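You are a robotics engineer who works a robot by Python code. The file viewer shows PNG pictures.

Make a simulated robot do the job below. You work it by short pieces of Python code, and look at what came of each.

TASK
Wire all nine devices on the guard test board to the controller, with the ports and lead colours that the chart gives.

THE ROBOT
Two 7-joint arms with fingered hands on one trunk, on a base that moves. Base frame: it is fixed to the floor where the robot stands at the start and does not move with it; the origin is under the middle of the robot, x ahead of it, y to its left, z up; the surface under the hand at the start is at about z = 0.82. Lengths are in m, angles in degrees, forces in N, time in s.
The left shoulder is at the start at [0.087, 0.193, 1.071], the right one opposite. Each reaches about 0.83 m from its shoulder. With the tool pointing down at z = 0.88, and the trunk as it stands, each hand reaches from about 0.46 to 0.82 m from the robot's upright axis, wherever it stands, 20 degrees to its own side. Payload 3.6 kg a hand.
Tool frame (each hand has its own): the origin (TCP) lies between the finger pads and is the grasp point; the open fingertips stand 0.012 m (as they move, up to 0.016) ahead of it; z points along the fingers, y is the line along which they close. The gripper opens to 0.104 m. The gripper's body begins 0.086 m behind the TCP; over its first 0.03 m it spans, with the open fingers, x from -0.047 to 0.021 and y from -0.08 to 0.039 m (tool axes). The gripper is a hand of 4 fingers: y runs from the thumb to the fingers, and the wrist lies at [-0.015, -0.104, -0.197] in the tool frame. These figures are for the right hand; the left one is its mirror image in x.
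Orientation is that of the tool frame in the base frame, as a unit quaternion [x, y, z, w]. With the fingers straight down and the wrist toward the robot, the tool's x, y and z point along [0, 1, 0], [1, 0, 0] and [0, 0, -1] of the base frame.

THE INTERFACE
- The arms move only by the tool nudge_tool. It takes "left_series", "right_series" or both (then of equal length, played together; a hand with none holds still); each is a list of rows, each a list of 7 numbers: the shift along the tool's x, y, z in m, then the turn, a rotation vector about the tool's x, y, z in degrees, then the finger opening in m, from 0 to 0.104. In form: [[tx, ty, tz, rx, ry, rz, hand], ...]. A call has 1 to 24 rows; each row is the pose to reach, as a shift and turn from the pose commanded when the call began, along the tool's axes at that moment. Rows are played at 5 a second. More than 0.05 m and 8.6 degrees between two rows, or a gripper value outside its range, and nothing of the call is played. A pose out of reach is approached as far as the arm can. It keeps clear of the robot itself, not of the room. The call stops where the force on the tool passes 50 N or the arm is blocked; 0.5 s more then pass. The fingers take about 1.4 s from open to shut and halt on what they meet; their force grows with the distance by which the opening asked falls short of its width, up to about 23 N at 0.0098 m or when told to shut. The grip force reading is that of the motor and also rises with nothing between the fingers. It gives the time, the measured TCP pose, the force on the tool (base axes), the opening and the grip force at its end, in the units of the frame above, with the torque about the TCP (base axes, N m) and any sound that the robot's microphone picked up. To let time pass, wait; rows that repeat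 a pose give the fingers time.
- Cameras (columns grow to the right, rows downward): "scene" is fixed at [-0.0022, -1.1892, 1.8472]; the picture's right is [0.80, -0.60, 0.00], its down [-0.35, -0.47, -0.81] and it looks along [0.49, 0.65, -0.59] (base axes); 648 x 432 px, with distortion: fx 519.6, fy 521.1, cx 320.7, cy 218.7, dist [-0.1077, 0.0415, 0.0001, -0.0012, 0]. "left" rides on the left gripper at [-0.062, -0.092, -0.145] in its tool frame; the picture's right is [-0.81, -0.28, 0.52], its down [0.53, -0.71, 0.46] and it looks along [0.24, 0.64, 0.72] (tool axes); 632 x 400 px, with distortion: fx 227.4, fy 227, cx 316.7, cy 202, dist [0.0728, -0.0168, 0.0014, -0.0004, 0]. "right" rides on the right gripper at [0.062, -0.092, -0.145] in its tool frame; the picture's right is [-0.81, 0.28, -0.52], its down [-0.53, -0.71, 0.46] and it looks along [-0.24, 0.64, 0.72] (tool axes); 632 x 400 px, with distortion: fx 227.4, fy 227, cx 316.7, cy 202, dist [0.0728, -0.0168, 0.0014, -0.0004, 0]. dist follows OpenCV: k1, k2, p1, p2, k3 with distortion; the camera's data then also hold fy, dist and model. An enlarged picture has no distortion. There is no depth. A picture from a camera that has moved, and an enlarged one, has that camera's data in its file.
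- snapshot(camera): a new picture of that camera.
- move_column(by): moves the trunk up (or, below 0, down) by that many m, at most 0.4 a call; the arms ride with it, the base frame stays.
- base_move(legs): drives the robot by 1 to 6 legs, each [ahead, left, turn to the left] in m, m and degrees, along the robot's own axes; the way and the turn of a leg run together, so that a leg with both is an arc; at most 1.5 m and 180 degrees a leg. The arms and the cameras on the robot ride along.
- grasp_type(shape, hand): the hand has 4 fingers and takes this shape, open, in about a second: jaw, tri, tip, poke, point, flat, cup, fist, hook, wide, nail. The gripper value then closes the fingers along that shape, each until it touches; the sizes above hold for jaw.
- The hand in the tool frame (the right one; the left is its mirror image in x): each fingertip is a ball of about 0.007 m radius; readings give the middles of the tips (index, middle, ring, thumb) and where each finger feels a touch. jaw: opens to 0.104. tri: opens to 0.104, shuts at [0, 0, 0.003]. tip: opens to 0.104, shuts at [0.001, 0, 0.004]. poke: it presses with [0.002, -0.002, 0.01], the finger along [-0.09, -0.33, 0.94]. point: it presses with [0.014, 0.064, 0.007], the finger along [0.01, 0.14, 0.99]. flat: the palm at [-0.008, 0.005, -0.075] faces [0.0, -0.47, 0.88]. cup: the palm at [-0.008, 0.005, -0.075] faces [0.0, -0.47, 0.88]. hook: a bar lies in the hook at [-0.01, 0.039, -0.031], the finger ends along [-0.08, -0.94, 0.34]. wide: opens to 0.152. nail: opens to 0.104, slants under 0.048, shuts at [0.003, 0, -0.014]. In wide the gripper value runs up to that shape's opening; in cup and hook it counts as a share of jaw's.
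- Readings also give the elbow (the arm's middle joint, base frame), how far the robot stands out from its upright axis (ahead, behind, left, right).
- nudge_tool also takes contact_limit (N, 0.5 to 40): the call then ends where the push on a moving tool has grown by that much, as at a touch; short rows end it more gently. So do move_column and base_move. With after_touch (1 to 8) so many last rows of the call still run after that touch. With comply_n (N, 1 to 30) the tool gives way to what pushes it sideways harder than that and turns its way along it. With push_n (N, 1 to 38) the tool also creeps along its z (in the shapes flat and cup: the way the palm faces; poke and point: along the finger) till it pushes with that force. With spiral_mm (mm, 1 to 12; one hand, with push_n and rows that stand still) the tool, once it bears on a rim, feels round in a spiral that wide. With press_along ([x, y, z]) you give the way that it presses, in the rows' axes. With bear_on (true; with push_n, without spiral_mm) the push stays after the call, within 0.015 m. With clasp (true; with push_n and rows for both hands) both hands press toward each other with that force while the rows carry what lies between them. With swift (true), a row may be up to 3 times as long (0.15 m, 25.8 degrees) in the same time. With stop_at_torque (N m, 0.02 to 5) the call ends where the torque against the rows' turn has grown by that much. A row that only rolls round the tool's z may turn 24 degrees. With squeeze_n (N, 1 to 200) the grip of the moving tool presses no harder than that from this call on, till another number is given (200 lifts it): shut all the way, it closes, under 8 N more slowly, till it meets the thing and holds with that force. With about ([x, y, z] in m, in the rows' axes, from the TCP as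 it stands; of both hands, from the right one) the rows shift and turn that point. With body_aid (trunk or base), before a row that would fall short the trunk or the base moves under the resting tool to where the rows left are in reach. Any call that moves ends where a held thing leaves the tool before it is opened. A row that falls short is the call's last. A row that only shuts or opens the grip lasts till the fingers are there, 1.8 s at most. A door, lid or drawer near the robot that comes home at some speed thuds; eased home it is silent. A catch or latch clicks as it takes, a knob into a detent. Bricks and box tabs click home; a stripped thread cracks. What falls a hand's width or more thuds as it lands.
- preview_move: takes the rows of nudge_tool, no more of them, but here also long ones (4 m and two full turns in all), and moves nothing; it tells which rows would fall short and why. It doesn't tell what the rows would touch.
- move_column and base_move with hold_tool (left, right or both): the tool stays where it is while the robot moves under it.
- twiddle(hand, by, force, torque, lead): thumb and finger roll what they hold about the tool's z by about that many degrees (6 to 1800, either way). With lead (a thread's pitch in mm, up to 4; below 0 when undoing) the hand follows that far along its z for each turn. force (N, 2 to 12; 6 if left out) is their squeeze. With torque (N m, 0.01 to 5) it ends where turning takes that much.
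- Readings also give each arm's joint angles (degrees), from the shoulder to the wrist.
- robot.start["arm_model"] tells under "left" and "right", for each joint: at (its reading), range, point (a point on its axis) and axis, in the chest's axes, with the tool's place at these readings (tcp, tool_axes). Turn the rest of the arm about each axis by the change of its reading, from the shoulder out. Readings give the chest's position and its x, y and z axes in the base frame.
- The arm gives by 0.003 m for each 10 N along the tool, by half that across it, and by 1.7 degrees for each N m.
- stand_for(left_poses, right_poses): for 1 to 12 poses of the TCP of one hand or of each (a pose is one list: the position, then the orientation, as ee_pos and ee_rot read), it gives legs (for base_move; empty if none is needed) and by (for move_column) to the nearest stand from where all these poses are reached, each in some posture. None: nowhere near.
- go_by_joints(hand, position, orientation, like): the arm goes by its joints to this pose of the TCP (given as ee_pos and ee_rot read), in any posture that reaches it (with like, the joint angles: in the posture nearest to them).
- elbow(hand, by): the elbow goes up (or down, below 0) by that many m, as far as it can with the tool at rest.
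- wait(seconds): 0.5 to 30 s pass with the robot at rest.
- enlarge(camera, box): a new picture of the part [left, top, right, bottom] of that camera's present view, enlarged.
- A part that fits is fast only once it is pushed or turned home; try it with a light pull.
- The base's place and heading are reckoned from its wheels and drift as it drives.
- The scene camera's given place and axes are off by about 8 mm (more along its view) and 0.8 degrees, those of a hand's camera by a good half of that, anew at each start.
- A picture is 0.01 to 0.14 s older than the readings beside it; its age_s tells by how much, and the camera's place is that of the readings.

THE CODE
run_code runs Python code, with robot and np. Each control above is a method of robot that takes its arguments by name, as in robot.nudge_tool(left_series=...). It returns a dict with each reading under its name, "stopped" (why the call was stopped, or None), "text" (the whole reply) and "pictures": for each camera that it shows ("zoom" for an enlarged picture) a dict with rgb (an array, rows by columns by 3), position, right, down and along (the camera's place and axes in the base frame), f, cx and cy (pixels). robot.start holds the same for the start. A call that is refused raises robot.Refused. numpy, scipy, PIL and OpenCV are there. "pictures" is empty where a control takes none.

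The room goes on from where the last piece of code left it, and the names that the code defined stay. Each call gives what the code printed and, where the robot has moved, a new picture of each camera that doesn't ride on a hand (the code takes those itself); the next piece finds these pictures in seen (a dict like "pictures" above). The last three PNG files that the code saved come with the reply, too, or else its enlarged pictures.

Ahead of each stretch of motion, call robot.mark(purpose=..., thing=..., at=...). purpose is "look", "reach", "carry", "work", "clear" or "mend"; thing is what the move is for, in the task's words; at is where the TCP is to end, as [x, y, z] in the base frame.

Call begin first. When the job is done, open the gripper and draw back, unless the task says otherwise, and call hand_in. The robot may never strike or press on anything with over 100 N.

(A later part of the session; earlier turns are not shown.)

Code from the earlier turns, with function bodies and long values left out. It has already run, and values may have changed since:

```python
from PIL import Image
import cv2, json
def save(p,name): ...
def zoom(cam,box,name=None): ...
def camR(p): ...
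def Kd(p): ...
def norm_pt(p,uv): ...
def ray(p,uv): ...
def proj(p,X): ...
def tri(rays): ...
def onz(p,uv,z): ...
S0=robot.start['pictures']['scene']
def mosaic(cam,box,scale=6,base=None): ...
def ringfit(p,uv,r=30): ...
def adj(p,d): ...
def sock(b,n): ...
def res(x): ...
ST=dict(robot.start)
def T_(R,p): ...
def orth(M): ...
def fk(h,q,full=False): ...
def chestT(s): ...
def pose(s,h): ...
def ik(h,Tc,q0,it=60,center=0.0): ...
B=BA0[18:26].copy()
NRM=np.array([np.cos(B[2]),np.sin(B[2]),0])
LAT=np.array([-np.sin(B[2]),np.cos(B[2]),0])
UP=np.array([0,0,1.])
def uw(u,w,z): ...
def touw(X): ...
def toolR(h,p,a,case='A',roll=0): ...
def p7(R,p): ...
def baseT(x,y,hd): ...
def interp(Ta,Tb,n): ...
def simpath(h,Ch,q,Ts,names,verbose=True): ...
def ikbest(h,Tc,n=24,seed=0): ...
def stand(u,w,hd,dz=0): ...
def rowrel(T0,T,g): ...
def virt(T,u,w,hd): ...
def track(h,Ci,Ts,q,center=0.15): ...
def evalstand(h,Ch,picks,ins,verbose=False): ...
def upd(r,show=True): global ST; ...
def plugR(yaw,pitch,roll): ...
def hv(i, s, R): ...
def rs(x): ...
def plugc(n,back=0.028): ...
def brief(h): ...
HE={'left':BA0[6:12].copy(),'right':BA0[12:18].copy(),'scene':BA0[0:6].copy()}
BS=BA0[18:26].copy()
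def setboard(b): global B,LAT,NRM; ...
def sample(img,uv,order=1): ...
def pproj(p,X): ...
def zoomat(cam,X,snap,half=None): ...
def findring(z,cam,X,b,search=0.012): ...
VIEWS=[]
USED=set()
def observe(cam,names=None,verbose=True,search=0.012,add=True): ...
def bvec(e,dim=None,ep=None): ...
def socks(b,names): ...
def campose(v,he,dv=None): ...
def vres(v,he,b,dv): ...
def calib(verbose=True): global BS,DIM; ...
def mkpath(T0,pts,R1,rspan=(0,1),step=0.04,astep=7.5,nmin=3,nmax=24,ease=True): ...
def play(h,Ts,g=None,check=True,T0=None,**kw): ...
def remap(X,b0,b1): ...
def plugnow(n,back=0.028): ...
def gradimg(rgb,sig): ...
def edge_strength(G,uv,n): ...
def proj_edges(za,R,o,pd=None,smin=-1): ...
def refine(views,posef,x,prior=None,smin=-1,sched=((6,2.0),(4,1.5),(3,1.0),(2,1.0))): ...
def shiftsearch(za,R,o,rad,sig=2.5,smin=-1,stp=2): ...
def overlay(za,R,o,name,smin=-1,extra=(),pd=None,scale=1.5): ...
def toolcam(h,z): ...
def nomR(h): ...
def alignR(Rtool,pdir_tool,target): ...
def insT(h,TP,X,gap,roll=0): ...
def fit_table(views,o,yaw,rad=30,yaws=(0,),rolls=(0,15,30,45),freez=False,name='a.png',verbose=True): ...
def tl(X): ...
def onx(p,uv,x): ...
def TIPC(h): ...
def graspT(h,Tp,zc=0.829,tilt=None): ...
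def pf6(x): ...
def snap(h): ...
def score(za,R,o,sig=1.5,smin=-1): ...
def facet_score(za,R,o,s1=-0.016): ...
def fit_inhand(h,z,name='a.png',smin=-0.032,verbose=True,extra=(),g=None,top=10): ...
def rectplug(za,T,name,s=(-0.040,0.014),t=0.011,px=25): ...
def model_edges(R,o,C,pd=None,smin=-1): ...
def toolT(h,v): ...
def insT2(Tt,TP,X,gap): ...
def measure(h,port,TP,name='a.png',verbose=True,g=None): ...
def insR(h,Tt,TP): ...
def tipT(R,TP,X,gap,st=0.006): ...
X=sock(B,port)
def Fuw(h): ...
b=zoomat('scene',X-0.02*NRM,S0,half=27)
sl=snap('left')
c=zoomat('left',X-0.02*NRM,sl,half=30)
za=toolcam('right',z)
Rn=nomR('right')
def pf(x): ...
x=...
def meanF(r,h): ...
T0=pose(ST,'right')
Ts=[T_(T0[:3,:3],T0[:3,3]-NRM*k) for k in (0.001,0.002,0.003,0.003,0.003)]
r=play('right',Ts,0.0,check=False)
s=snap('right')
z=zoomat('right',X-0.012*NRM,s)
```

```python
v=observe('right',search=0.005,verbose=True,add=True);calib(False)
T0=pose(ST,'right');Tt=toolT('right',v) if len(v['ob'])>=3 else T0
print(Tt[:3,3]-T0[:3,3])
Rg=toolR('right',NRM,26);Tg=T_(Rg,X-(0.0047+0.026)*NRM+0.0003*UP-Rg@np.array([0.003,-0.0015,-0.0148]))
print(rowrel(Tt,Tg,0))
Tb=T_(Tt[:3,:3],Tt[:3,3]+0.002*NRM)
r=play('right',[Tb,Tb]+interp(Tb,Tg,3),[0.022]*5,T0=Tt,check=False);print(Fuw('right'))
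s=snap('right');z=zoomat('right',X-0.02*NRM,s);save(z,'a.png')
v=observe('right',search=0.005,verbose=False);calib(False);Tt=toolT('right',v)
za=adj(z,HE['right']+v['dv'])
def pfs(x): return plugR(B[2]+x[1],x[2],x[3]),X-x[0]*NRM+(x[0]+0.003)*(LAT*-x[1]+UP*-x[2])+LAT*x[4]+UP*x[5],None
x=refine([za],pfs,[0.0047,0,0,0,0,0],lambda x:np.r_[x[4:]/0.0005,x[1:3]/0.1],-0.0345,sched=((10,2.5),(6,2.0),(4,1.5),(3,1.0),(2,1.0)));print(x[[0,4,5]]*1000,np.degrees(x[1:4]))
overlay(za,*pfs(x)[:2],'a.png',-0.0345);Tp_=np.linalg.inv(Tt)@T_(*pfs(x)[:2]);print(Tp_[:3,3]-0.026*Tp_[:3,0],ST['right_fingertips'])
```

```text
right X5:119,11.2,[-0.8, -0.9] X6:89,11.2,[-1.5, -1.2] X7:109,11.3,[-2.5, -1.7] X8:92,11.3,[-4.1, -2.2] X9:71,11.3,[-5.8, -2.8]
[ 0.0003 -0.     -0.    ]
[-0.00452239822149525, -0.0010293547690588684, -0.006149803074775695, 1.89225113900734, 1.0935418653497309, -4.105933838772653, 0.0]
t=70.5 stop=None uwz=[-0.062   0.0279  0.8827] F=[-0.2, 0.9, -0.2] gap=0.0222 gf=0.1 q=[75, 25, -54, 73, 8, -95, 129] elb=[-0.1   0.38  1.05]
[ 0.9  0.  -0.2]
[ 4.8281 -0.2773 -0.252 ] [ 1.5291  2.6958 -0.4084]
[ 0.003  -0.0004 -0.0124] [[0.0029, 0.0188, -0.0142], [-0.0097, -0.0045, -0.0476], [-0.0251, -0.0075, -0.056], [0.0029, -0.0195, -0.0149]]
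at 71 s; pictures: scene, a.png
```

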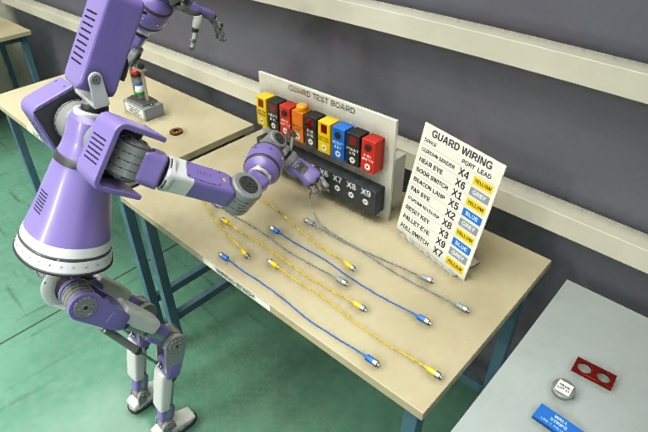

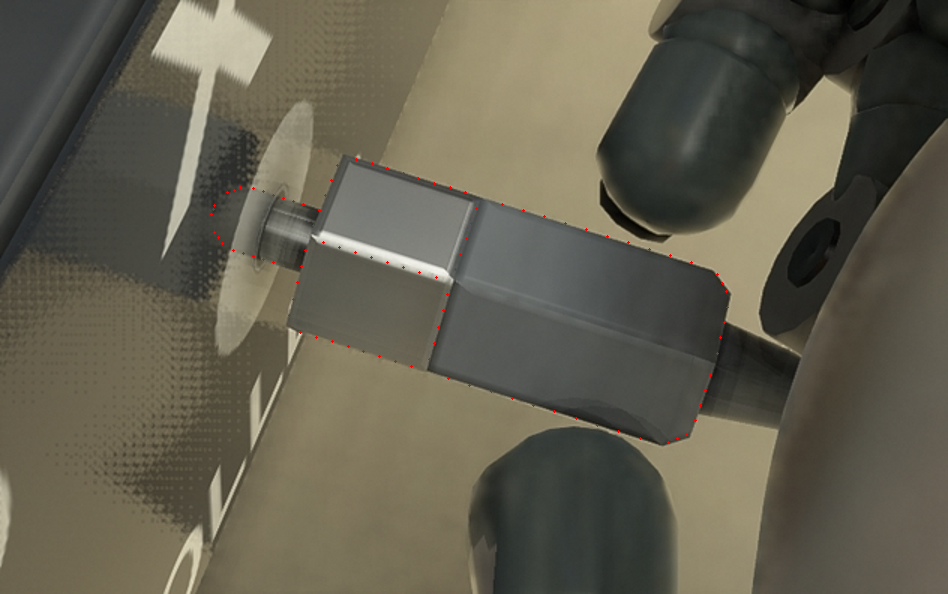

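```python
T0=pose(ST,'right');Tc=T_(T0[:3,:3],T0[:3,3]-0.001*UP)
r=play('right',[Tc],0.022,check=False)
r=play('right',[pose(ST,'right')],0.0,check=False,squeeze_n=200);print(Fuw('right'),ST['right_fingertips'])
s=snap('right');z=zoomat('right',X-0.02*NRM,s);save(z,'b.png')
robot.mark(purpose='work',thing='grey plug into port X6',at=[float(v) for v in pose(ST,'right')[:3,3]+0.005*NRM])
T0=pose(ST,'right');Ts=[T_(T0[:3,:3],T0[:3,3]+NRM*k) for k in np.arange(1,9)*0.0015]
r=play('right',Ts,0.0,check=False,contact_limit=16);print(Fuw('right'),r['text'].split('\n')[-2:])
s=snap('right');z=zoomat('right',X-0.02*NRM,s);save(z,'a.png')
```

```text
t=71.3 stop=None uwz=[-0.0605  0.0276  0.8808] F=[0.2, -0.6, 0.1] gap=0.0222 gf=0.1 q=[75, 24, -54, 73, 8, -95, 129] elb=[-0.1   0.38  1.05]
t=72.6 stop=None uwz=[-0.0619  0.0277  0.881 ] F=[-1.8, -1.0, 0.3] gap=0.01 gf=23.0 q=[75, 25, -54, 73, 8, -95, 129] elb=[-0.1   0.38  1.05]
   > right_touch: [[0.0011, 0.0074, -0.0104], -, -, [0.002, -0.0085, -0.0108]]
[-0.7  1.9  0.3] [[0.0044, 0.0119, -0.0148], [-0.0087, -0.0039, -0.052], [-0.0245, -0.0068, -0.0611], [0.0025, -0.0137, -0.0153]]
t=74.5 stop=None uwz=[-0.0627  0.0218  0.8809] F=[-13.0, -3.3, 0.2] gap=0.0098 gf=23.3 q=[76, 23, -54, 70, 8, -94, 128] elb=[-0.09  0.38  1.05]
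   > right_touch: [[0.0, 0.0071, -0.0103], -, -, [0.0005, -0.0087, -0.011]]
[-1.  13.4  0.2] ['chest position: [0.235, 0.1573, 1.2254]', 'chest axes: [[0.9087, 0.1258, -0.398], [-0.1371, 0.9906, 0.0001], [0.3942, 0.0545, 0.9174]]']
at 75 s; pictures: scene, b.png, a.png
```

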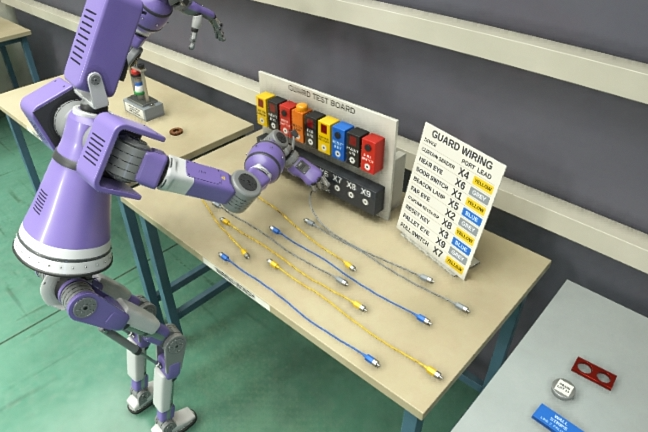

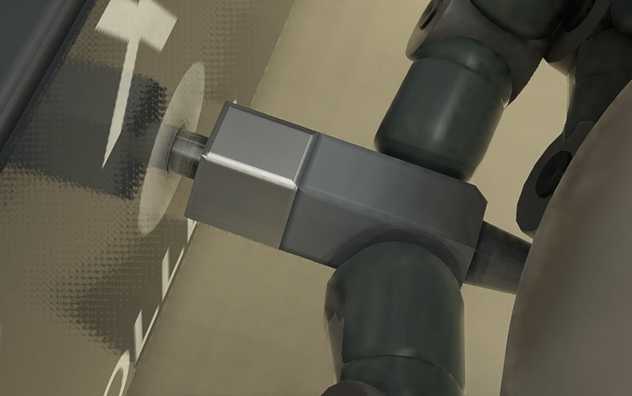

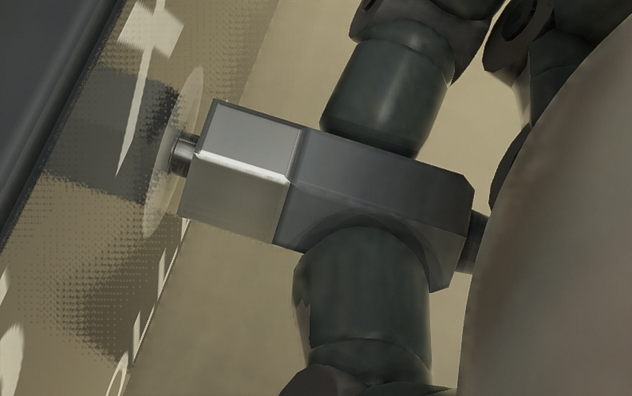

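```python
def seated(h,X,name='a.png',depth0=0.001,rolls=(0,15,30,45),smin=-0.0345,v=None,z=None):
    if z is None: s=snap(h);z=zoomat(h,X-0.018*NRM,s)
    if v is None: v=observe(h,search=0.005,verbose=False)
    if len(v['ob'])>=3 and 'dv' not in v: calib(False)
    za=adj(z,HE[h]+v.get('dv',np.zeros(6)))
    def pfs(x): return plugR(B[2]+x[1],x[2],x[3]),X-x[0]*NRM+(x[0]+0.003)*(LAT*-x[1]+UP*-x[2])+LAT*x[4]+UP*x[5],None
    out=[]
    for rl in rolls:
      for d0 in (depth0-0.001,depth0+0.0005,depth0+0.002):
        x=refine([za],pfs,[d0,0,0,np.radians(rl),0,0],lambda x:np.r_[x[4:]/0.0004,x[1:3]/0.1],smin,sched=((10,2.5),(6,2.0),(4,1.5),(3,1.0),(2,1.0)))
        out.append((score(za,*pfs(x)[:2],1.0,smin)-facet_score(za,*pfs(x)[:2]),x))
    sc,x=max(out,key=lambda t:t[0])
    print(f' seat: score {sc:.1f} gap {x[0]*1000:.2f} mm, offs {np.round(x[4:]*1000,1)}, yaw/pitch/roll {np.round(np.degrees(x[1:4]),1)}',list(v['ob']))
    if name: overlay(za,*pfs(x)[:2],name,smin)
    return x
x=seated('right',X,depth0=0.002);print(ST['right_wrist_torque'])
```

```text
seat: score 4.0 gap 3.72 mm, offs [-1.7 -2.4], yaw/pitch/roll [-1.5 -2.2 -0.3] ['X5', 'X6', 'X7']
[0.01, -0.15, -0.03]
at 75 s; pictures: a.png
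```

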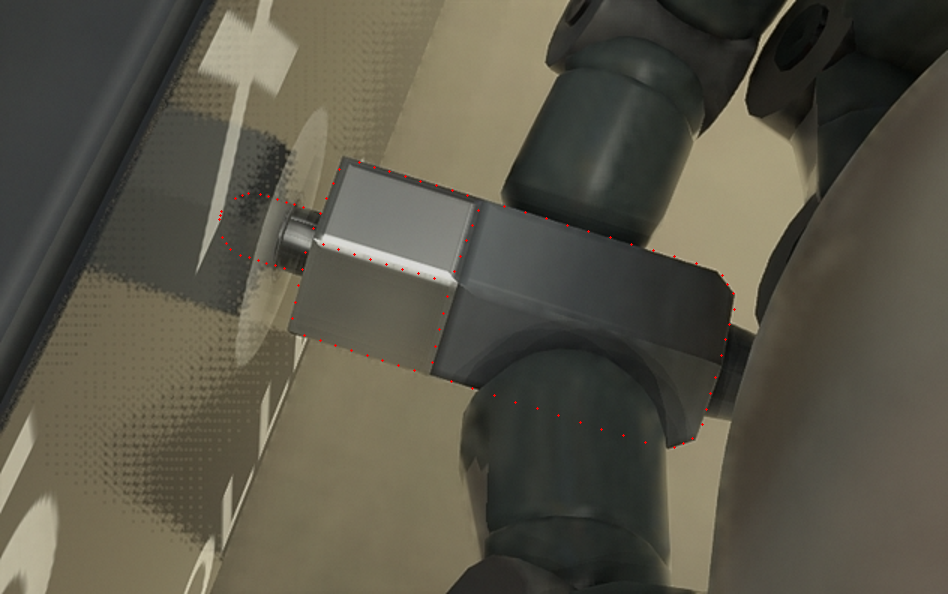

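```python
robot.mark(purpose='work',thing='press grey plug home in port X6',at=[float(v) for v in X-0.034*NRM-0.015*UP])
T0=pose(ST,'right');Tt=toolT('right',VIEWS[-1])
# commanded pose is about 6 mm ahead of the measured one under this load
Tcmd=T_(Tt[:3,:3],Tt[:3,3]+0.0055*NRM)
Rg=toolR('right',NRM,26);Tg=T_(Rg,X-(0.0035+0.034+0.008)*NRM-0.0012*UP-Rg@np.array([0.002,-0.001,-0.013]))
Tb=T_(Tt[:3,:3],Tt[:3,3]-0.001*NRM)
r=play('right',[Tb,Tb,Tb]+interp(Tb,Tg,3),[0.0,0.02,0.02,0.02,0.02,0.02],T0=Tcmd,check=False);print(Fuw('right'))
x=seated('right',X,depth0=0.003,rolls=(0,))
Tt=toolT('right',VIEWS[-1]);print((touw(Tt[:3,3]+Tt[:3,:3]@[0.002,-0.001,-0.013])-touw(X))*1000)
```

```text
t=76.9 stop=None uwz=[-0.06    0.0404  0.8819] F=[0.3, -0.3, 0.3] gap=0.0194 gf=0.1 q=[73, 26, -54, 78, 7, -98, 129] elb=[-0.11  0.39  1.04]
[-0.3 -0.2  0.3]
 seat: score 3.6 gap 2.86 mm, offs [-0.4  0.5], yaw/pitch/roll [-0.7  1.  -4.1] ['X5', 'X6', 'X7', 'X8', 'X9']
[ 0.8727 45.3586 -1.2406]
at 77 s; pictures: scene, a.png
```

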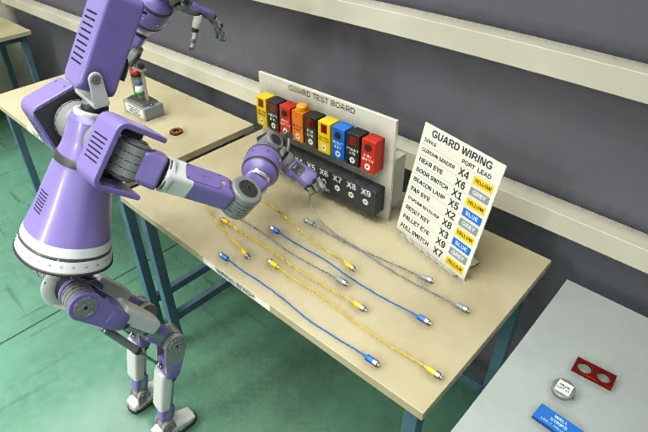

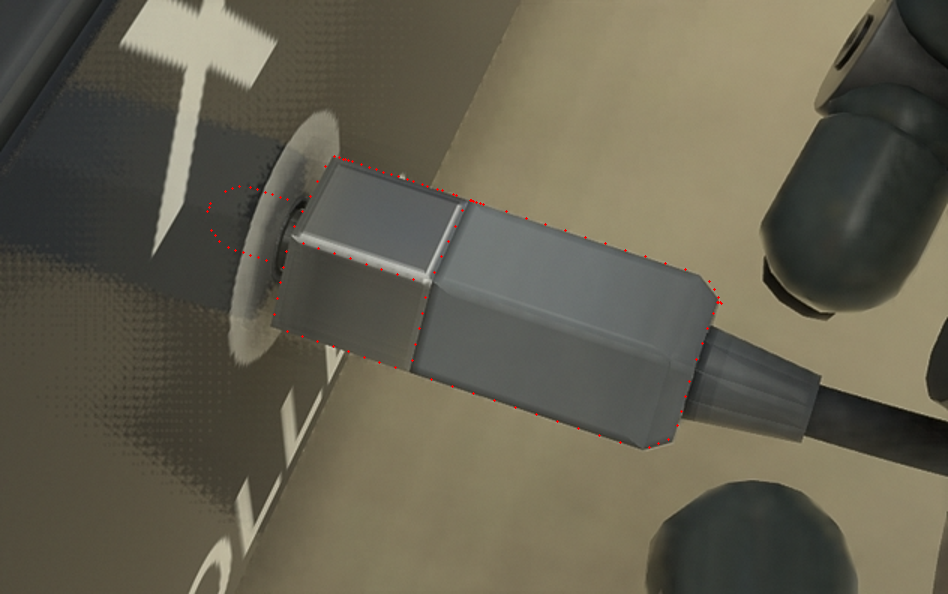

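```python
T0=pose(ST,'right')
r=play('right',[T0],0.0,check=False,squeeze_n=12);print(Fuw('right'),ST['right_fingertips'])
s=snap('right');z=zoomat('right',X-0.022*NRM,s);save(z,'b.png')
T0=pose(ST,'right');Ts=[T_(T0[:3,:3],T0[:3,3]+NRM*k) for k in np.arange(1,10)*0.0018]
r=play('right',Ts,0.0,check=False,contact_limit=20);print(Fuw('right'),[l for l in r['text'].split('\n') if not l.startswith(('left','right','chest','trunk','stands','robot'))])
x=seated('right',X,depth0=0.001,rolls=(0,),smin=-0.03)
```

```text
t=78.4 stop=None uwz=[-0.0601  0.04    0.882 ] F=[-1.0, -1.2, 0.7] gap=0.0036 gf=5.9 q=[73, 26, -54, 77, 7, -98, 129] elb=[-0.11  0.39  1.04]
   > right_touch: [[0.0059, 0.0054, -0.0081], -, -, [0.0028, -0.0023, -0.0103]]
[-1.   1.2  0.7] [[0.0042, 0.0083, -0.0139], [-0.0087, -0.0036, -0.0471], [-0.0252, -0.0071, -0.0558], [0.002, -0.0077, -0.0147]]
t=80.7 stop=stopped in row 9 (right hand): the force on the tool changed by as much as was asked; the commanded pose now lies on the row's line, as far along as the tool got uwz=[-0.062   0.0382  0.8828] F=[-6.0, -0.7, 0.8] gap=0.0023 gf=12.3 q=[74, 25, -53, 76, 7, -97, 129] elb=[-0.1   0.38  1.05]
   > right_touch: [[0.0046, 0.0054, -0.0082], -, -, [0.0031, -0.0033, -0.0098]]
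   > heard: snap
   > stopped in row 9 (right hand): the force on the tool changed by as much as was asked; the commanded pose now lies on the row's line, as far along as the tool got
[0.4 6.  0.8] ['clock: 80.7', 'heard: snap', "stopped in row 9 (right hand): the force on the tool changed by as much as was asked; the commanded pose now lies on the row's line, as far along as the tool got"]
 seat: score 4.1 gap 1.35 mm, offs [-0.6  0.1], yaw/pitch/roll [ 1.3  3.6 -3.7] ['X5', 'X7', 'X8', 'X9']
at 81 s; pictures: scene, b.png, a.png
```

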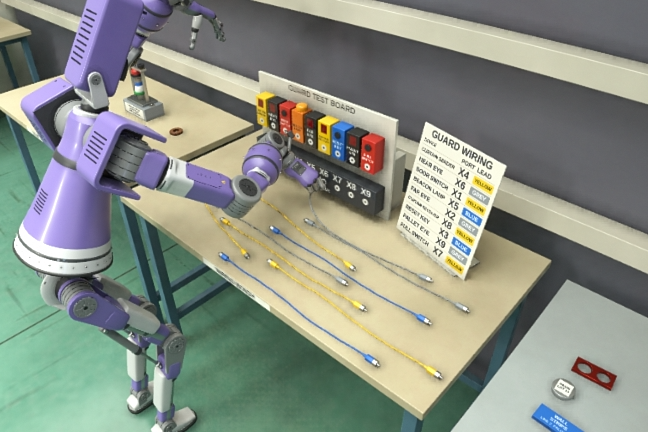

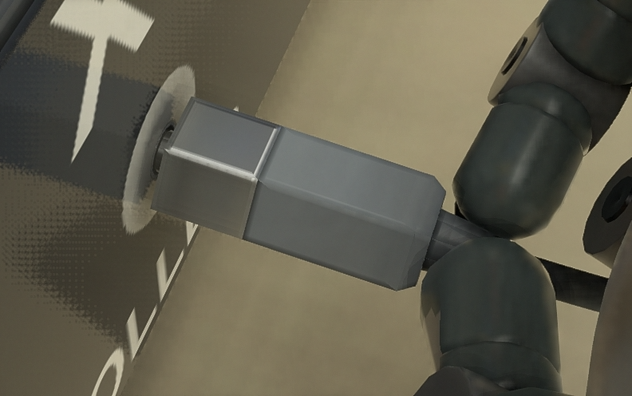

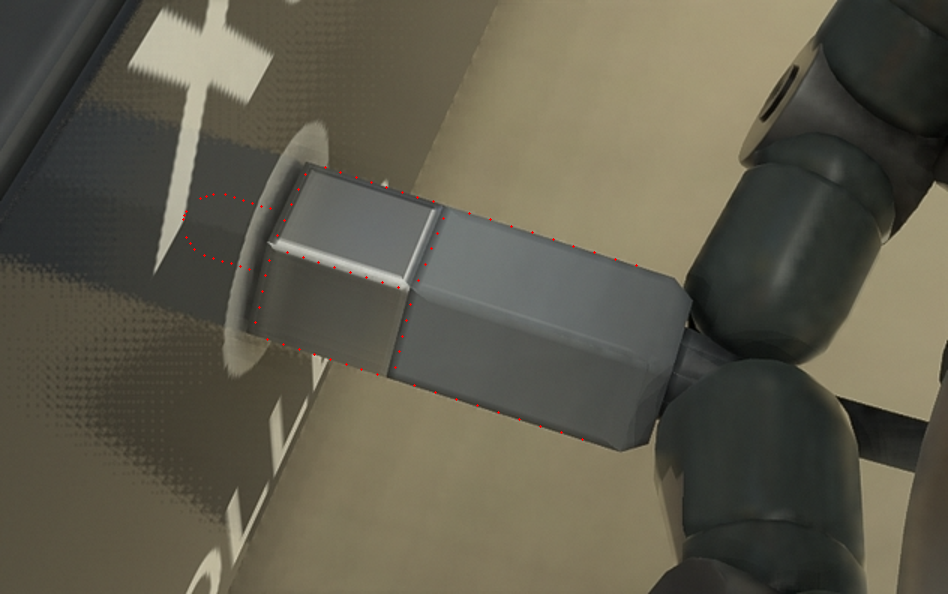

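```python
USED.add('X6')
def topview(name='a.png',u=(0.55,-0.8),w=(-0.05,0.48),px=1.0,box=None,scale=4,zz=0.824,marks=()):
    """scene camera rectified onto the table, board at the top"""
    bs=BS;nr=np.array([np.cos(bs[2]),np.sin(bs[2]),0]);la=np.array([-nr[1],nr[0],0])
    us=np.arange(u[0],u[1],-0.001/px);ws=np.arange(w[0],w[1],0.001/px)
    P=np.array([bs[0],bs[1],zz])+us[None,:,None]*la-ws[:,None,None]*nr
    cr=proj(adj(S0,HE['scene']),P[[0,0,-1,-1],[0,-1,0,-1]]);bx=[max(cr[:,0].min(),0),max(cr[:,1].min(),0),min(cr[:,0].max(),648),min(cr[:,1].max(),432)]
    M=adj(mosaic('scene',bx,scale),HE['scene']);uv=pproj(M,P).astype(np.float32)
    im=cv2.remap(M['rgb'],uv[...,0],uv[...,1],cv2.INTER_CUBIC).copy()
    for k in np.arange(np.ceil(u[1]*10),u[0]*10+.01)/10:
        x=int((u[0]-k)*1000*px);cv2.line(im,(x,0),(x,10),(255,0,0),1);cv2.putText(im,f'{k:.1f}',(x-12,24),0,0.45,(255,0,0),1)
    for k in np.arange(np.ceil(w[0]*10),w[1]*10+.01)/10:
        y=int((k-w[0])*1000*px);cv2.line(im,(0,y),(10,y),(255,0,0),1);cv2.putText(im,f'{k:.1f}',(12,y+4),0,0.45,(255,0,0),1)
    Image.fromarray(im).save(name)
    global TV;TV=dict(u=u,w=w,px=px,M=M,P=P)
    return M
def tv2w(x,y,z=0.8283):
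    """pixel of the last top view -> point at height z, in the robot's present frame"""
    P=TV['P'][int(round(y)),int(round(x))];o=np.array(TV['M']['position']);X=o+(P-o)*(z-o[2])/(P[2]-o[2]);return remap(X,BS,B)
M=topview(u=(0.3,-0.8),w=(-0.02,0.46),px=1.1,scale=3)
sl=snap('left');save(snap('right'),'b.png')
```

```text
at 81 s; pictures: a.png, b.png
```

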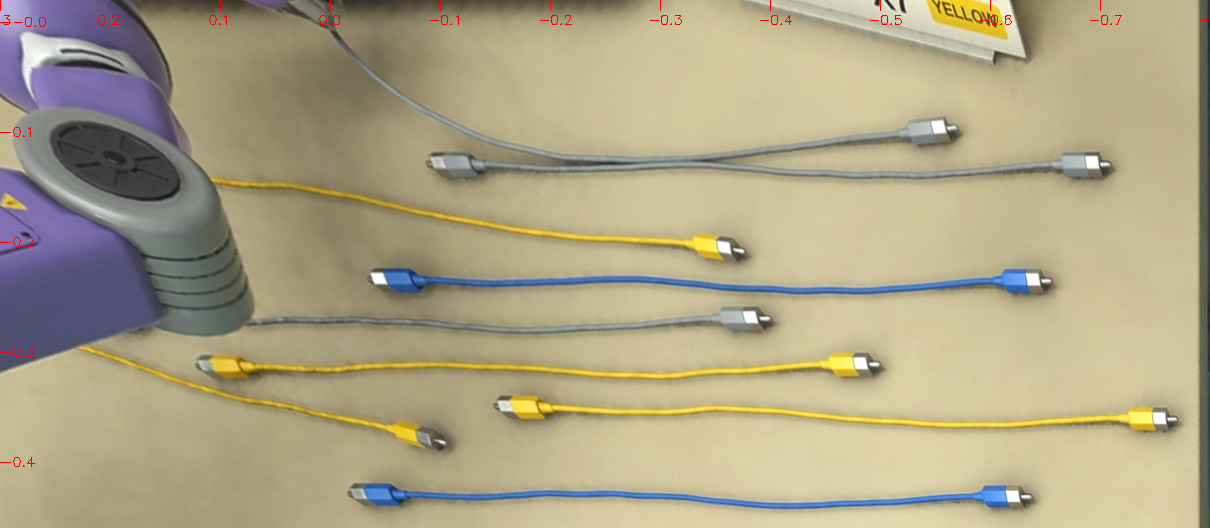

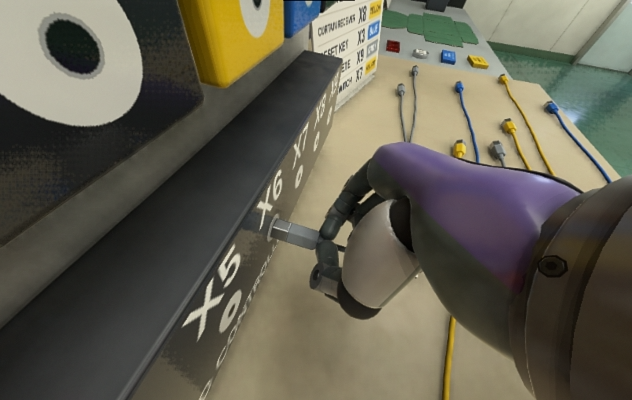

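```python
TILT=27;GB=0.026
def TIPC(h): return np.array([0.0025 if h=='right' else -0.0025,-0.0005,-0.0145])
robot.mark(purpose='work',thing='light pull on the grey plug in port X6',at=[float(v) for v in pose(ST,'right')[:3,3]-0.004*NRM])
T0=pose(ST,'right');Ts=[T_(T0[:3,:3],T0[:3,3]-NRM*k) for k in (0.003,0.006,0.007,0.007)]
r=play('right',Ts,0.0,check=False);print('pull',Fuw('right'),meanF(r,'right'))
x=seated('right',X,depth0=0.001,rolls=(0,),name='b.png')
def plugT(tip,tail):
    d=np.array(tip)-np.array(tail);d[2]=0;d/=np.linalg.norm(d);return T_(plugR(np.arctan2(d[1],d[0]),0,np.radians(30)),np.array(tip)-0.009*d)
Tp=plugT(tv2w(427,162),tv2w(486,165));print(touw(Tp[:3,3]),Tp[:3,0])
Tg=graspT('right',Tp);d=Tp[:3,0]
hov=Tg[:3,3]+0.07*UP-0.02*d
T0=pose(ST,'right')
robot.mark(purpose='reach',thing='second grey lead, first plug',at=[float(v) for v in Tg[:3,3]])
Ts=[T0]+mkpath(T0,[T0[:3,3]+0.045*UP-0.02*NRM,(T0[:3,3]+hov)/2*[1,1,0]+[0,0,0.935]-0.02*NRM,hov],Tg[:3,:3],rspan=(0.25,1),step=0.025)
r=play('right',Ts,0.027)
s=snap('right');save(s,'c.png');z=zoomat('right',Tp[:3,3]-0.03*d,s,half=110);save(z,'a.png')
```

```text
t=81.9 stop=None uwz=[-0.0592  0.0416  0.8837] F=[1.4, -0.4, 1.3] gap=0.0015 gf=5.1 q=[73, 26, -53, 77, 7, -98, 129] elb=[-0.1   0.39  1.04]
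   > right_touch: [[0.0073, 0.0037, -0.0063], -, -, [0.0035, -0.0033, -0.0085]]
pull [-0.6 -1.3  1.3] None
 seat: score 3.6 gap 1.41 mm, offs [-0.7 -0.1], yaw/pitch/roll [-1.5  2.9 -3.8] ['X5', 'X7', 'X8', 'X9']
[-0.1013  0.1319  0.8283] [-0.124   0.9923  0.    ]
t=86.2 stop=None uwz=[-0.1441  0.1333  0.8847] F=[0.1, 0.1, -0.3] gap=0.027 gf=0.0 q=[62, 67, -51, 83, 95, -37, 9] elb=[-0.27  0.52  1.12]
at 86 s; pictures: scene, b.png, c.png, a.png
```

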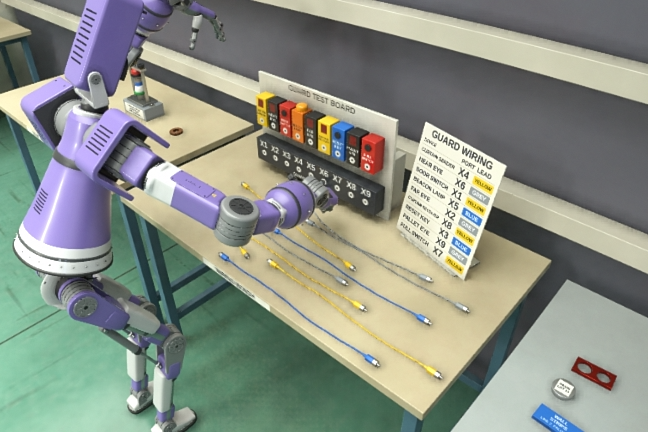

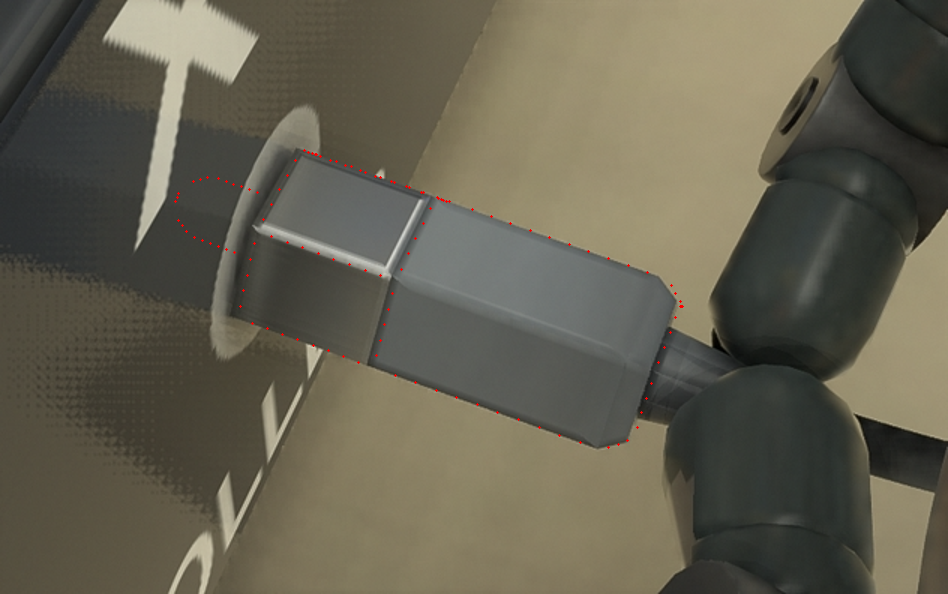

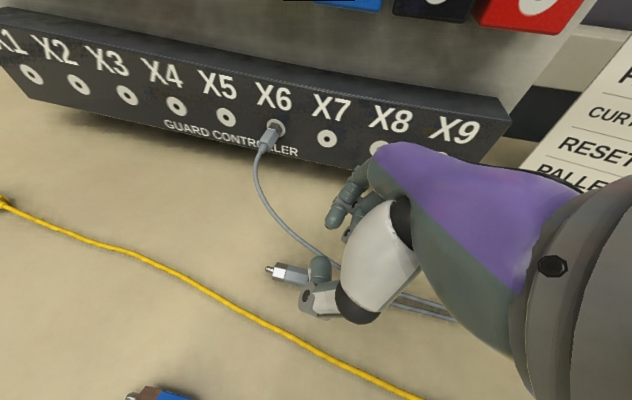

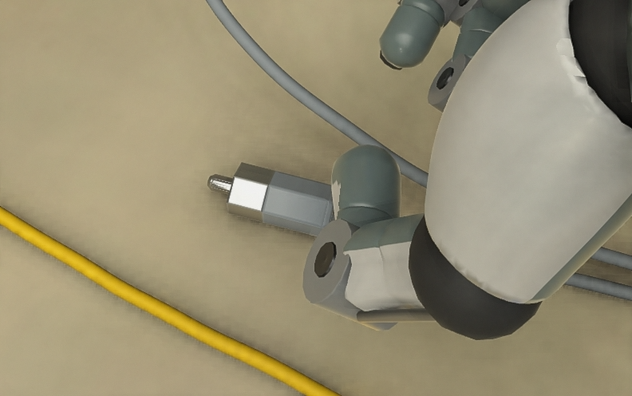

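```python
def cord3d(p1,pts1,p2,pts2,to=lambda X:X):
    pts2=np.array(pts2,float);tt=np.linspace(0,len(pts2)-1,300);q=np.c_[np.interp(tt,range(len(pts2)),pts2[:,0]),np.interp(tt,range(len(pts2)),pts2[:,1])]
    r2=[ray(p2,u) for u in q];r2=[(to(o),to(o+v)-to(o)) for o,v in r2];out=[]
    for u in pts1:
        r1=ray(p1,u);c=[tri([r1,b]) for b in r2];X,e=min(c,key=lambda t:t[1][0]);out.append(X);print(u,touw(X),round(e[0]*1000,1))
    return out
v=observe('right',verbose=False);calib(False)
sa=adj(s,HE['right']+v['dv']);za=adj(z,HE['right']+v['dv'])
tvp=[(332,30),(350,55),(380,82),(420,108),(460,129),(500,144),(550,155),(600,159)]
pts2=[pproj(TV['M'],TV['P'][y,x]) for x,y in tvp]
cord3d(za,[(212,0),(245,43),(285,83),(330,118),(365,140),(410,172)],TV['M'],pts2,to=lambda X:remap(X,BS,B))
z=zoomat('right',Tp[:3,3]-0.012*d,s);za=adj(z,HE['right']+v['dv'])
Tp2,sc=fit_table([za],Tp[:3,3],np.arctan2(d[1],d[0]),rad=45,yaws=(-4,0,4))
```

```text
(212, 0) [-0.085   0.0977  0.8787] 0.0
(245, 43) [-0.1015  0.1129  0.8819] 0.0
(285, 83) [-0.1177  0.1254  0.8859] 0.0
(330, 118) [-0.1343  0.143   0.9041] 0.0
(365, 140) [-0.1442  0.156   0.9218] 0.0
(410, 172) [-0.1602  0.1073  0.8167] 0.0
  plug score 8.42 uwz [-0.1029  0.1344  0.8283] ypr [100.2   0.   31.2] moved [-2.  -2.1  0. ]
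at 86 s; pictures: a.png
```

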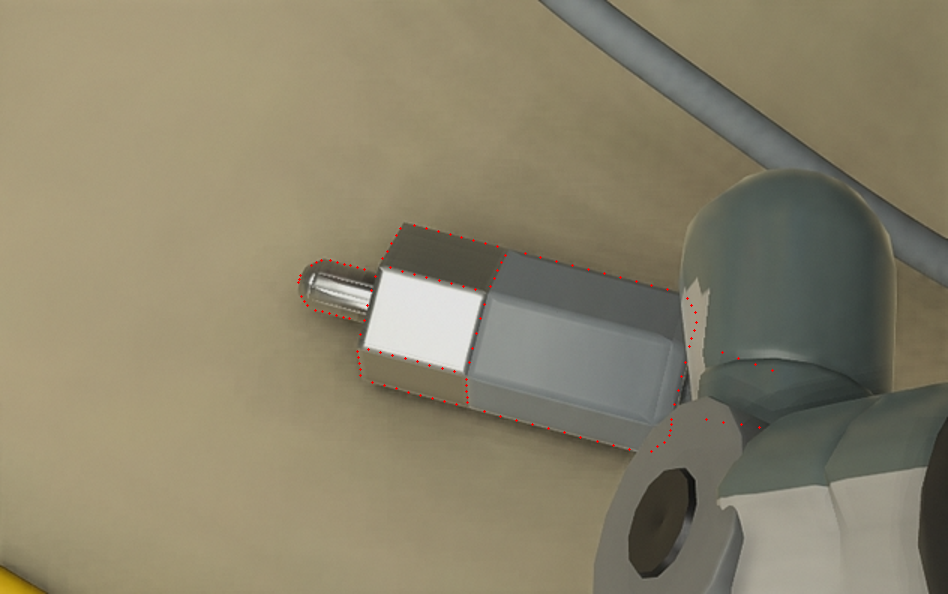

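```python
sl=snap('left');c=zoomat('left',uw(-0.09,0.09,0.85),sl,half=75);save(c,'b.png')
print(c['f'])
for u in [(212,0),(245,43),(285,83),(330,118),(365,140),(410,172)]:
    pass
sa=adj(s,HE['right']+v['dv'])
for u in [(259,155),(255,178),(262,200),(278,222),(300,242),(330,261)]:
    print(u,[np.round(touw(onz(sa,u,zz))[:2],3).tolist() for zz in (0.822,0.84,0.86,0.88)])
```

```text
977.0
(259, 155) [[-0.016, -0.036], [-0.027, -0.015], [-0.039, 0.009], [-0.051, 0.032]]
(255, 178) [[-0.03, 0.013], [-0.04, 0.03], [-0.05, 0.049], [-0.061, 0.068]]
(262, 200) [[-0.054, 0.048], [-0.062, 0.062], [-0.07, 0.078], [-0.079, 0.093]]
(278, 222) [[-0.085, 0.074], [-0.09, 0.086], [-0.096, 0.1], [-0.101, 0.113]]
(300, 242) [[-0.117, 0.093], [-0.12, 0.104], [-0.122, 0.115], [-0.125, 0.127]]
(330, 261) [[-0.154, 0.107], [-0.153, 0.116], [-0.153, 0.127], [-0.152, 0.137]]
at 86 s; pictures: b.png
```

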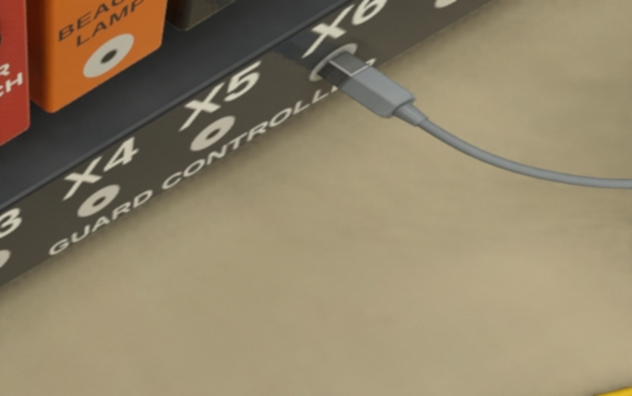

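```python
ca=adj(c,HE['left'])
cord3d(sa,[(259,155),(255,178),(262,200),(270,212),(278,222)],ca,[(425,123),(460,146),(500,165),(550,177),(600,183),(630,184)]);
```

```text
(259, 155) [-0.0599  0.05    0.8958] 0.0
(255, 178) [-0.0655  0.0758  0.8887] 0.0
(262, 200) [-0.0805  0.0968  0.8844] 0.0
(270, 212) [-0.0908  0.1046  0.8802] 0.1
(278, 222) [-0.098   0.103   0.8672] 1.4
at 86 s; pictures: none, as the robot has not moved
```

```python
def corr(h,v):
    """reading-frame pose that the last socket view implies"""
    return toolT(h,v)
Tt=toolT('right',v);Tg=graspT('right',Tp2);g_=Tg[:3,3];yb=-Tg[:3,1]
offs=[(0.018,0.066),(0.038,0.056),(0.045,0.04),(0.038,0.026),(0.022,0.022),(0.006,0.022),(0.0,0.018),(0,0.008),(0,0.002),(0,0)]
Ts=[T_(Tg[:3,:3],g_+yb*a_+UP*b_-d*0.012*max(0,(b_-0.03)/0.04)) for a_,b_ in offs]
r=play('right',Ts,0.026,T0=Tt,check=True)
s=snap('right');save(s,'b.png');z=zoomat('right',Tp2[:3,3]-0.016*d,s)
TP,sc=fit_inhand('right',z,smin=-0.0345,g=[0.0025,-0.0005,-0.0135])
```

```text
t=88.6 stop=None uwz=[-0.1253  0.135   0.8148] F=[-0.1, -0.6, 0.9] gap=0.0261 gf=0.1 q=[59, 59, -53, 75, 98, -34, -2] elb=[-0.24  0.51  1.08]
  score 8.59 (9.70,1.11) front [26.6 -1.2 -3.4] ypr [-0.2 -0.3 30.2] grip pt [  3.5  -1.3 -15.3]
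  score 1.97 (7.13,5.16) front [25.8 -2.  -2.6] ypr [ 0.5 -4.7 18.9] grip pt [  3.7  -1.8 -16.2]
  score 1.16 (6.18,5.02) front [25.4 -1.6 -1.6] ypr [-0.6 -3.6  2.4] grip pt [  3.   -1.8 -14.8]
at 89 s; pictures: scene, b.png, a.png
```

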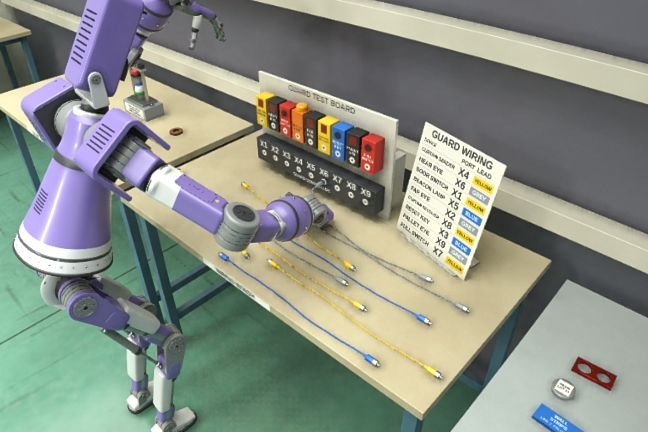

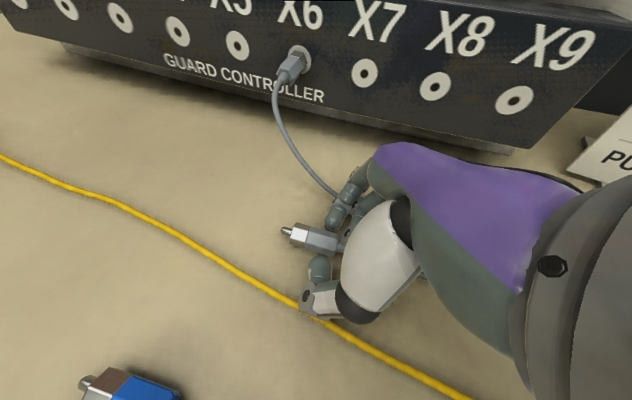

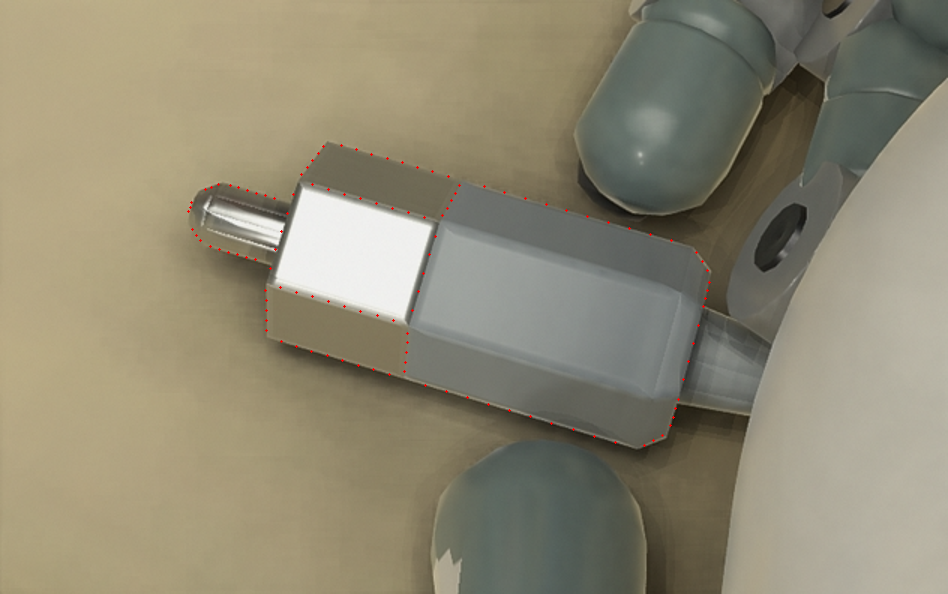

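```python
ZP=0.8293
def graspT(h,Tp,dz=0.001,tilt=None):
    d=Tp[:3,0].copy();d[2]=0;d/=np.linalg.norm(d);o=Tp[:3,3]-GB*Tp[:3,0];o[2]+=dz
    Rg=toolR(h,d,tilt or TILT);return T_(Rg,o-Rg@TIPC(h))
T0=pose(ST,'right');Tc=T_(T0[:3,:3],T0[:3,3]+0.0015*UP)
r=play('right',[Tc,Tc],[0.022,0.0],check=False,squeeze_n=12);print(Fuw('right'),ST['right_fingertips'])
s=snap('right');z=zoomat('right',Tp2[:3,3]-0.016*d,s)
TP,sc=fit_inhand('right',z,smin=-0.0345,g=[0.0025,-0.001,-0.0135])
```

```text
t=89.9 stop=None uwz=[-0.1257  0.1342  0.8162] F=[0.5, -0.1, 2.0] gap=0.013 gf=4.9 q=[59, 60, -53, 76, 98, -34, -1] elb=[-0.25  0.51  1.08]
   > right_touch: [[0.0016, 0.0086, -0.0125], -, -, [0.001, -0.0088, -0.0137]]
[-0.2 -0.5  2. ] [[0.0032, 0.0121, -0.0134], [-0.0078, -0.0035, -0.0514], [-0.0247, -0.007, -0.0599], [0.0032, -0.0143, -0.016]]
  score 7.48 (8.81,1.33) front [25.3 -1.5 -1.9] ypr [-0.5  0.  30.9] grip pt [  2.1  -1.7 -13.7]
  score 7.27 (8.74,1.46) front [25.5 -2.  -2.9] ypr [-0.4 -0.6 30.7] grip pt [  2.5  -2.2 -14.9]
  score 6.78 (8.56,1.78) front [25.  -0.6 -0.4] ypr [ 0.3 -0.3 30.8] grip pt [  1.9  -0.4 -12.3]
at 90 s; pictures: scene, a.png
```

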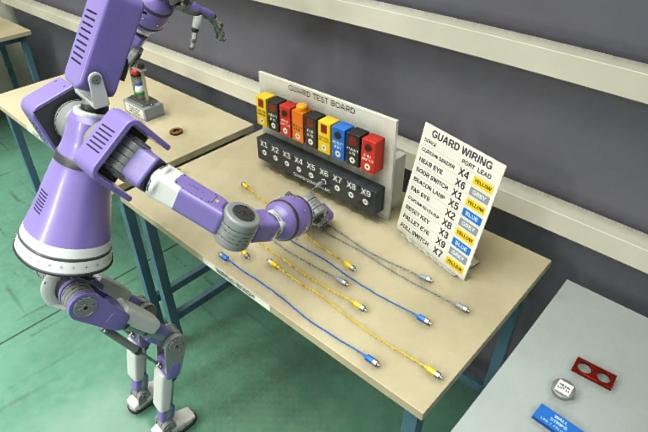

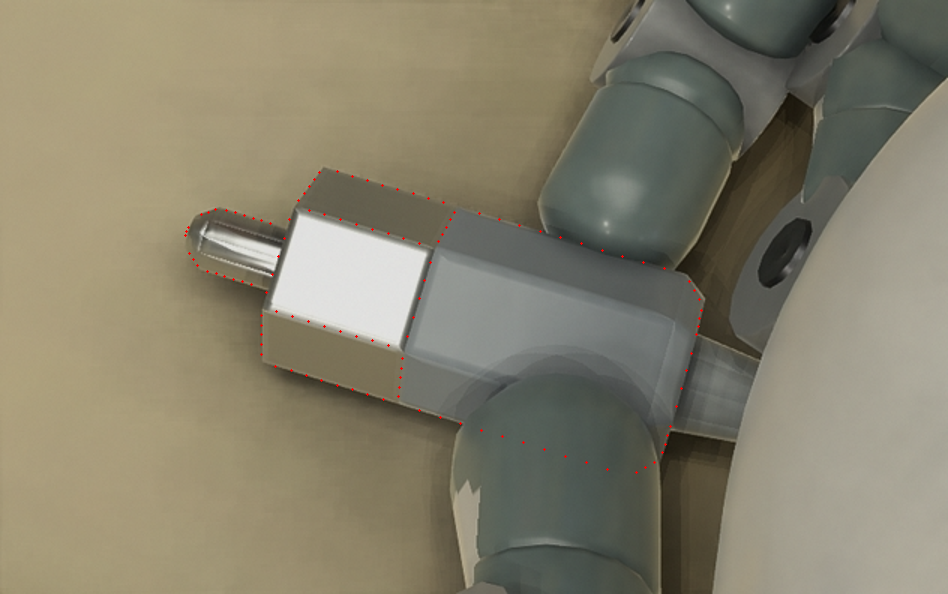

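```python
T0=pose(ST,'right');Tc=T_(T0[:3,:3],T0[:3,3]-0.0025*UP)
r=play('right',[Tc,Tc],0.0,check=False);print(Fuw('right'),ST['right_fingertips'])
s=snap('right');z=zoomat('right',Tp2[:3,3]-0.016*d,s)
TP,sc=fit_inhand('right',z,smin=-0.0345,g=[0.0025,-0.001,-0.015])
```

```text
t=90.8 stop=None uwz=[-0.126   0.1341  0.8157] F=[-1.7, -0.7, 4.8] gap=0.0124 gf=4.1 q=[59, 60, -53, 76, 98, -34, -1] elb=[-0.25  0.51  1.08]
   > right_touch: [[0.002, 0.0083, -0.0121], -, -, [0.0017, -0.0093, -0.0115]]
[-0.4  1.8  4.8] [[0.004, 0.0115, -0.0142], [-0.0081, -0.0033, -0.0539], [-0.0249, -0.0058, -0.0619], [0.0029, -0.0143, -0.0159]]
  score 7.44 (8.70,1.26) front [25.8 -1.6 -2.1] ypr [-0.2 -0.  30.3] grip pt [  2.7  -1.7 -13.9]
  score 7.07 (8.50,1.43) front [26.1 -2.3 -3.5] ypr [-0.4 -0.8 30.3] grip pt [  3.2  -2.5 -15.6]
at 91 s; pictures: scene, a.png
```

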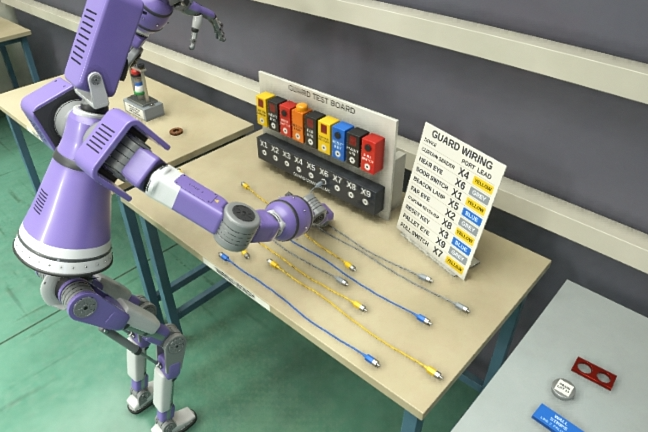

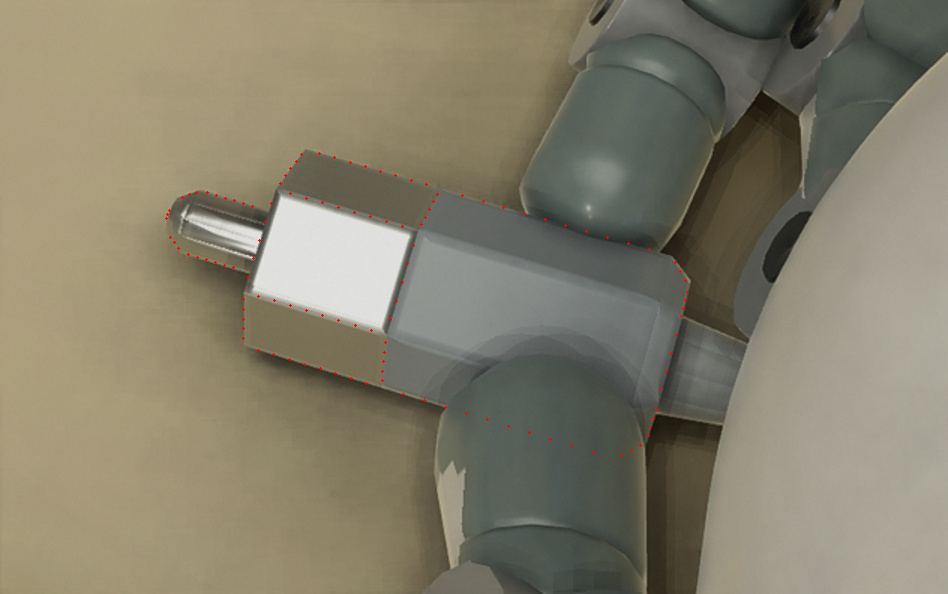

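```python
robot.mark(purpose='mend',thing='weak grip on the second grey plug',at=[float(v) for v in pose(ST,'right')[:3,3]-0.003*UP])
T0=pose(ST,'right');Tc=T_(T0[:3,:3],T0[:3,3]-0.0008*UP)   # the commanded pose already lies 2 mm lower
r=play('right',[T0,Tc,Tc],[0.021,0.021,0.0],check=False,squeeze_n=12);print(Fuw('right'),ST['right_fingertips'])
s=snap('right');z=zoomat('right',Tp2[:3,3]-0.016*d,s)
TP,sc=fit_inhand('right',z,smin=-0.0345,g=[0.0035,-0.0015,-0.016])
```

```text
t=93.7 stop=None uwz=[-0.1266  0.1368  0.8134] F=[0.1, -0.8, 3.8] gap=0.0117 gf=8.6 q=[58, 60, -52, 76, 98, -34, -2] elb=[-0.24  0.51  1.08]
   > right_touch: [[0.0042, 0.0078, -0.0144], -, -, [0.0004, -0.0098, -0.0119]]
[-0.8  0.   3.8] [[0.0035, 0.0123, -0.014], [-0.0078, -0.004, -0.0531], [-0.0251, -0.0072, -0.0617], [0.0035, -0.0141, -0.0152]]
  score 6.87 (8.98,2.11) front [27.4 -1.7 -4.4] ypr [ 0.3  0.1 19.4] grip pt [  4.2  -1.5 -16.2]
  score 6.59 (9.02,2.43) front [27.6 -2.1 -5.2] ypr [ 0.4 -0.5 20.8] grip pt [  4.5  -1.9 -17.2]
at 94 s; pictures: scene, a.png
```

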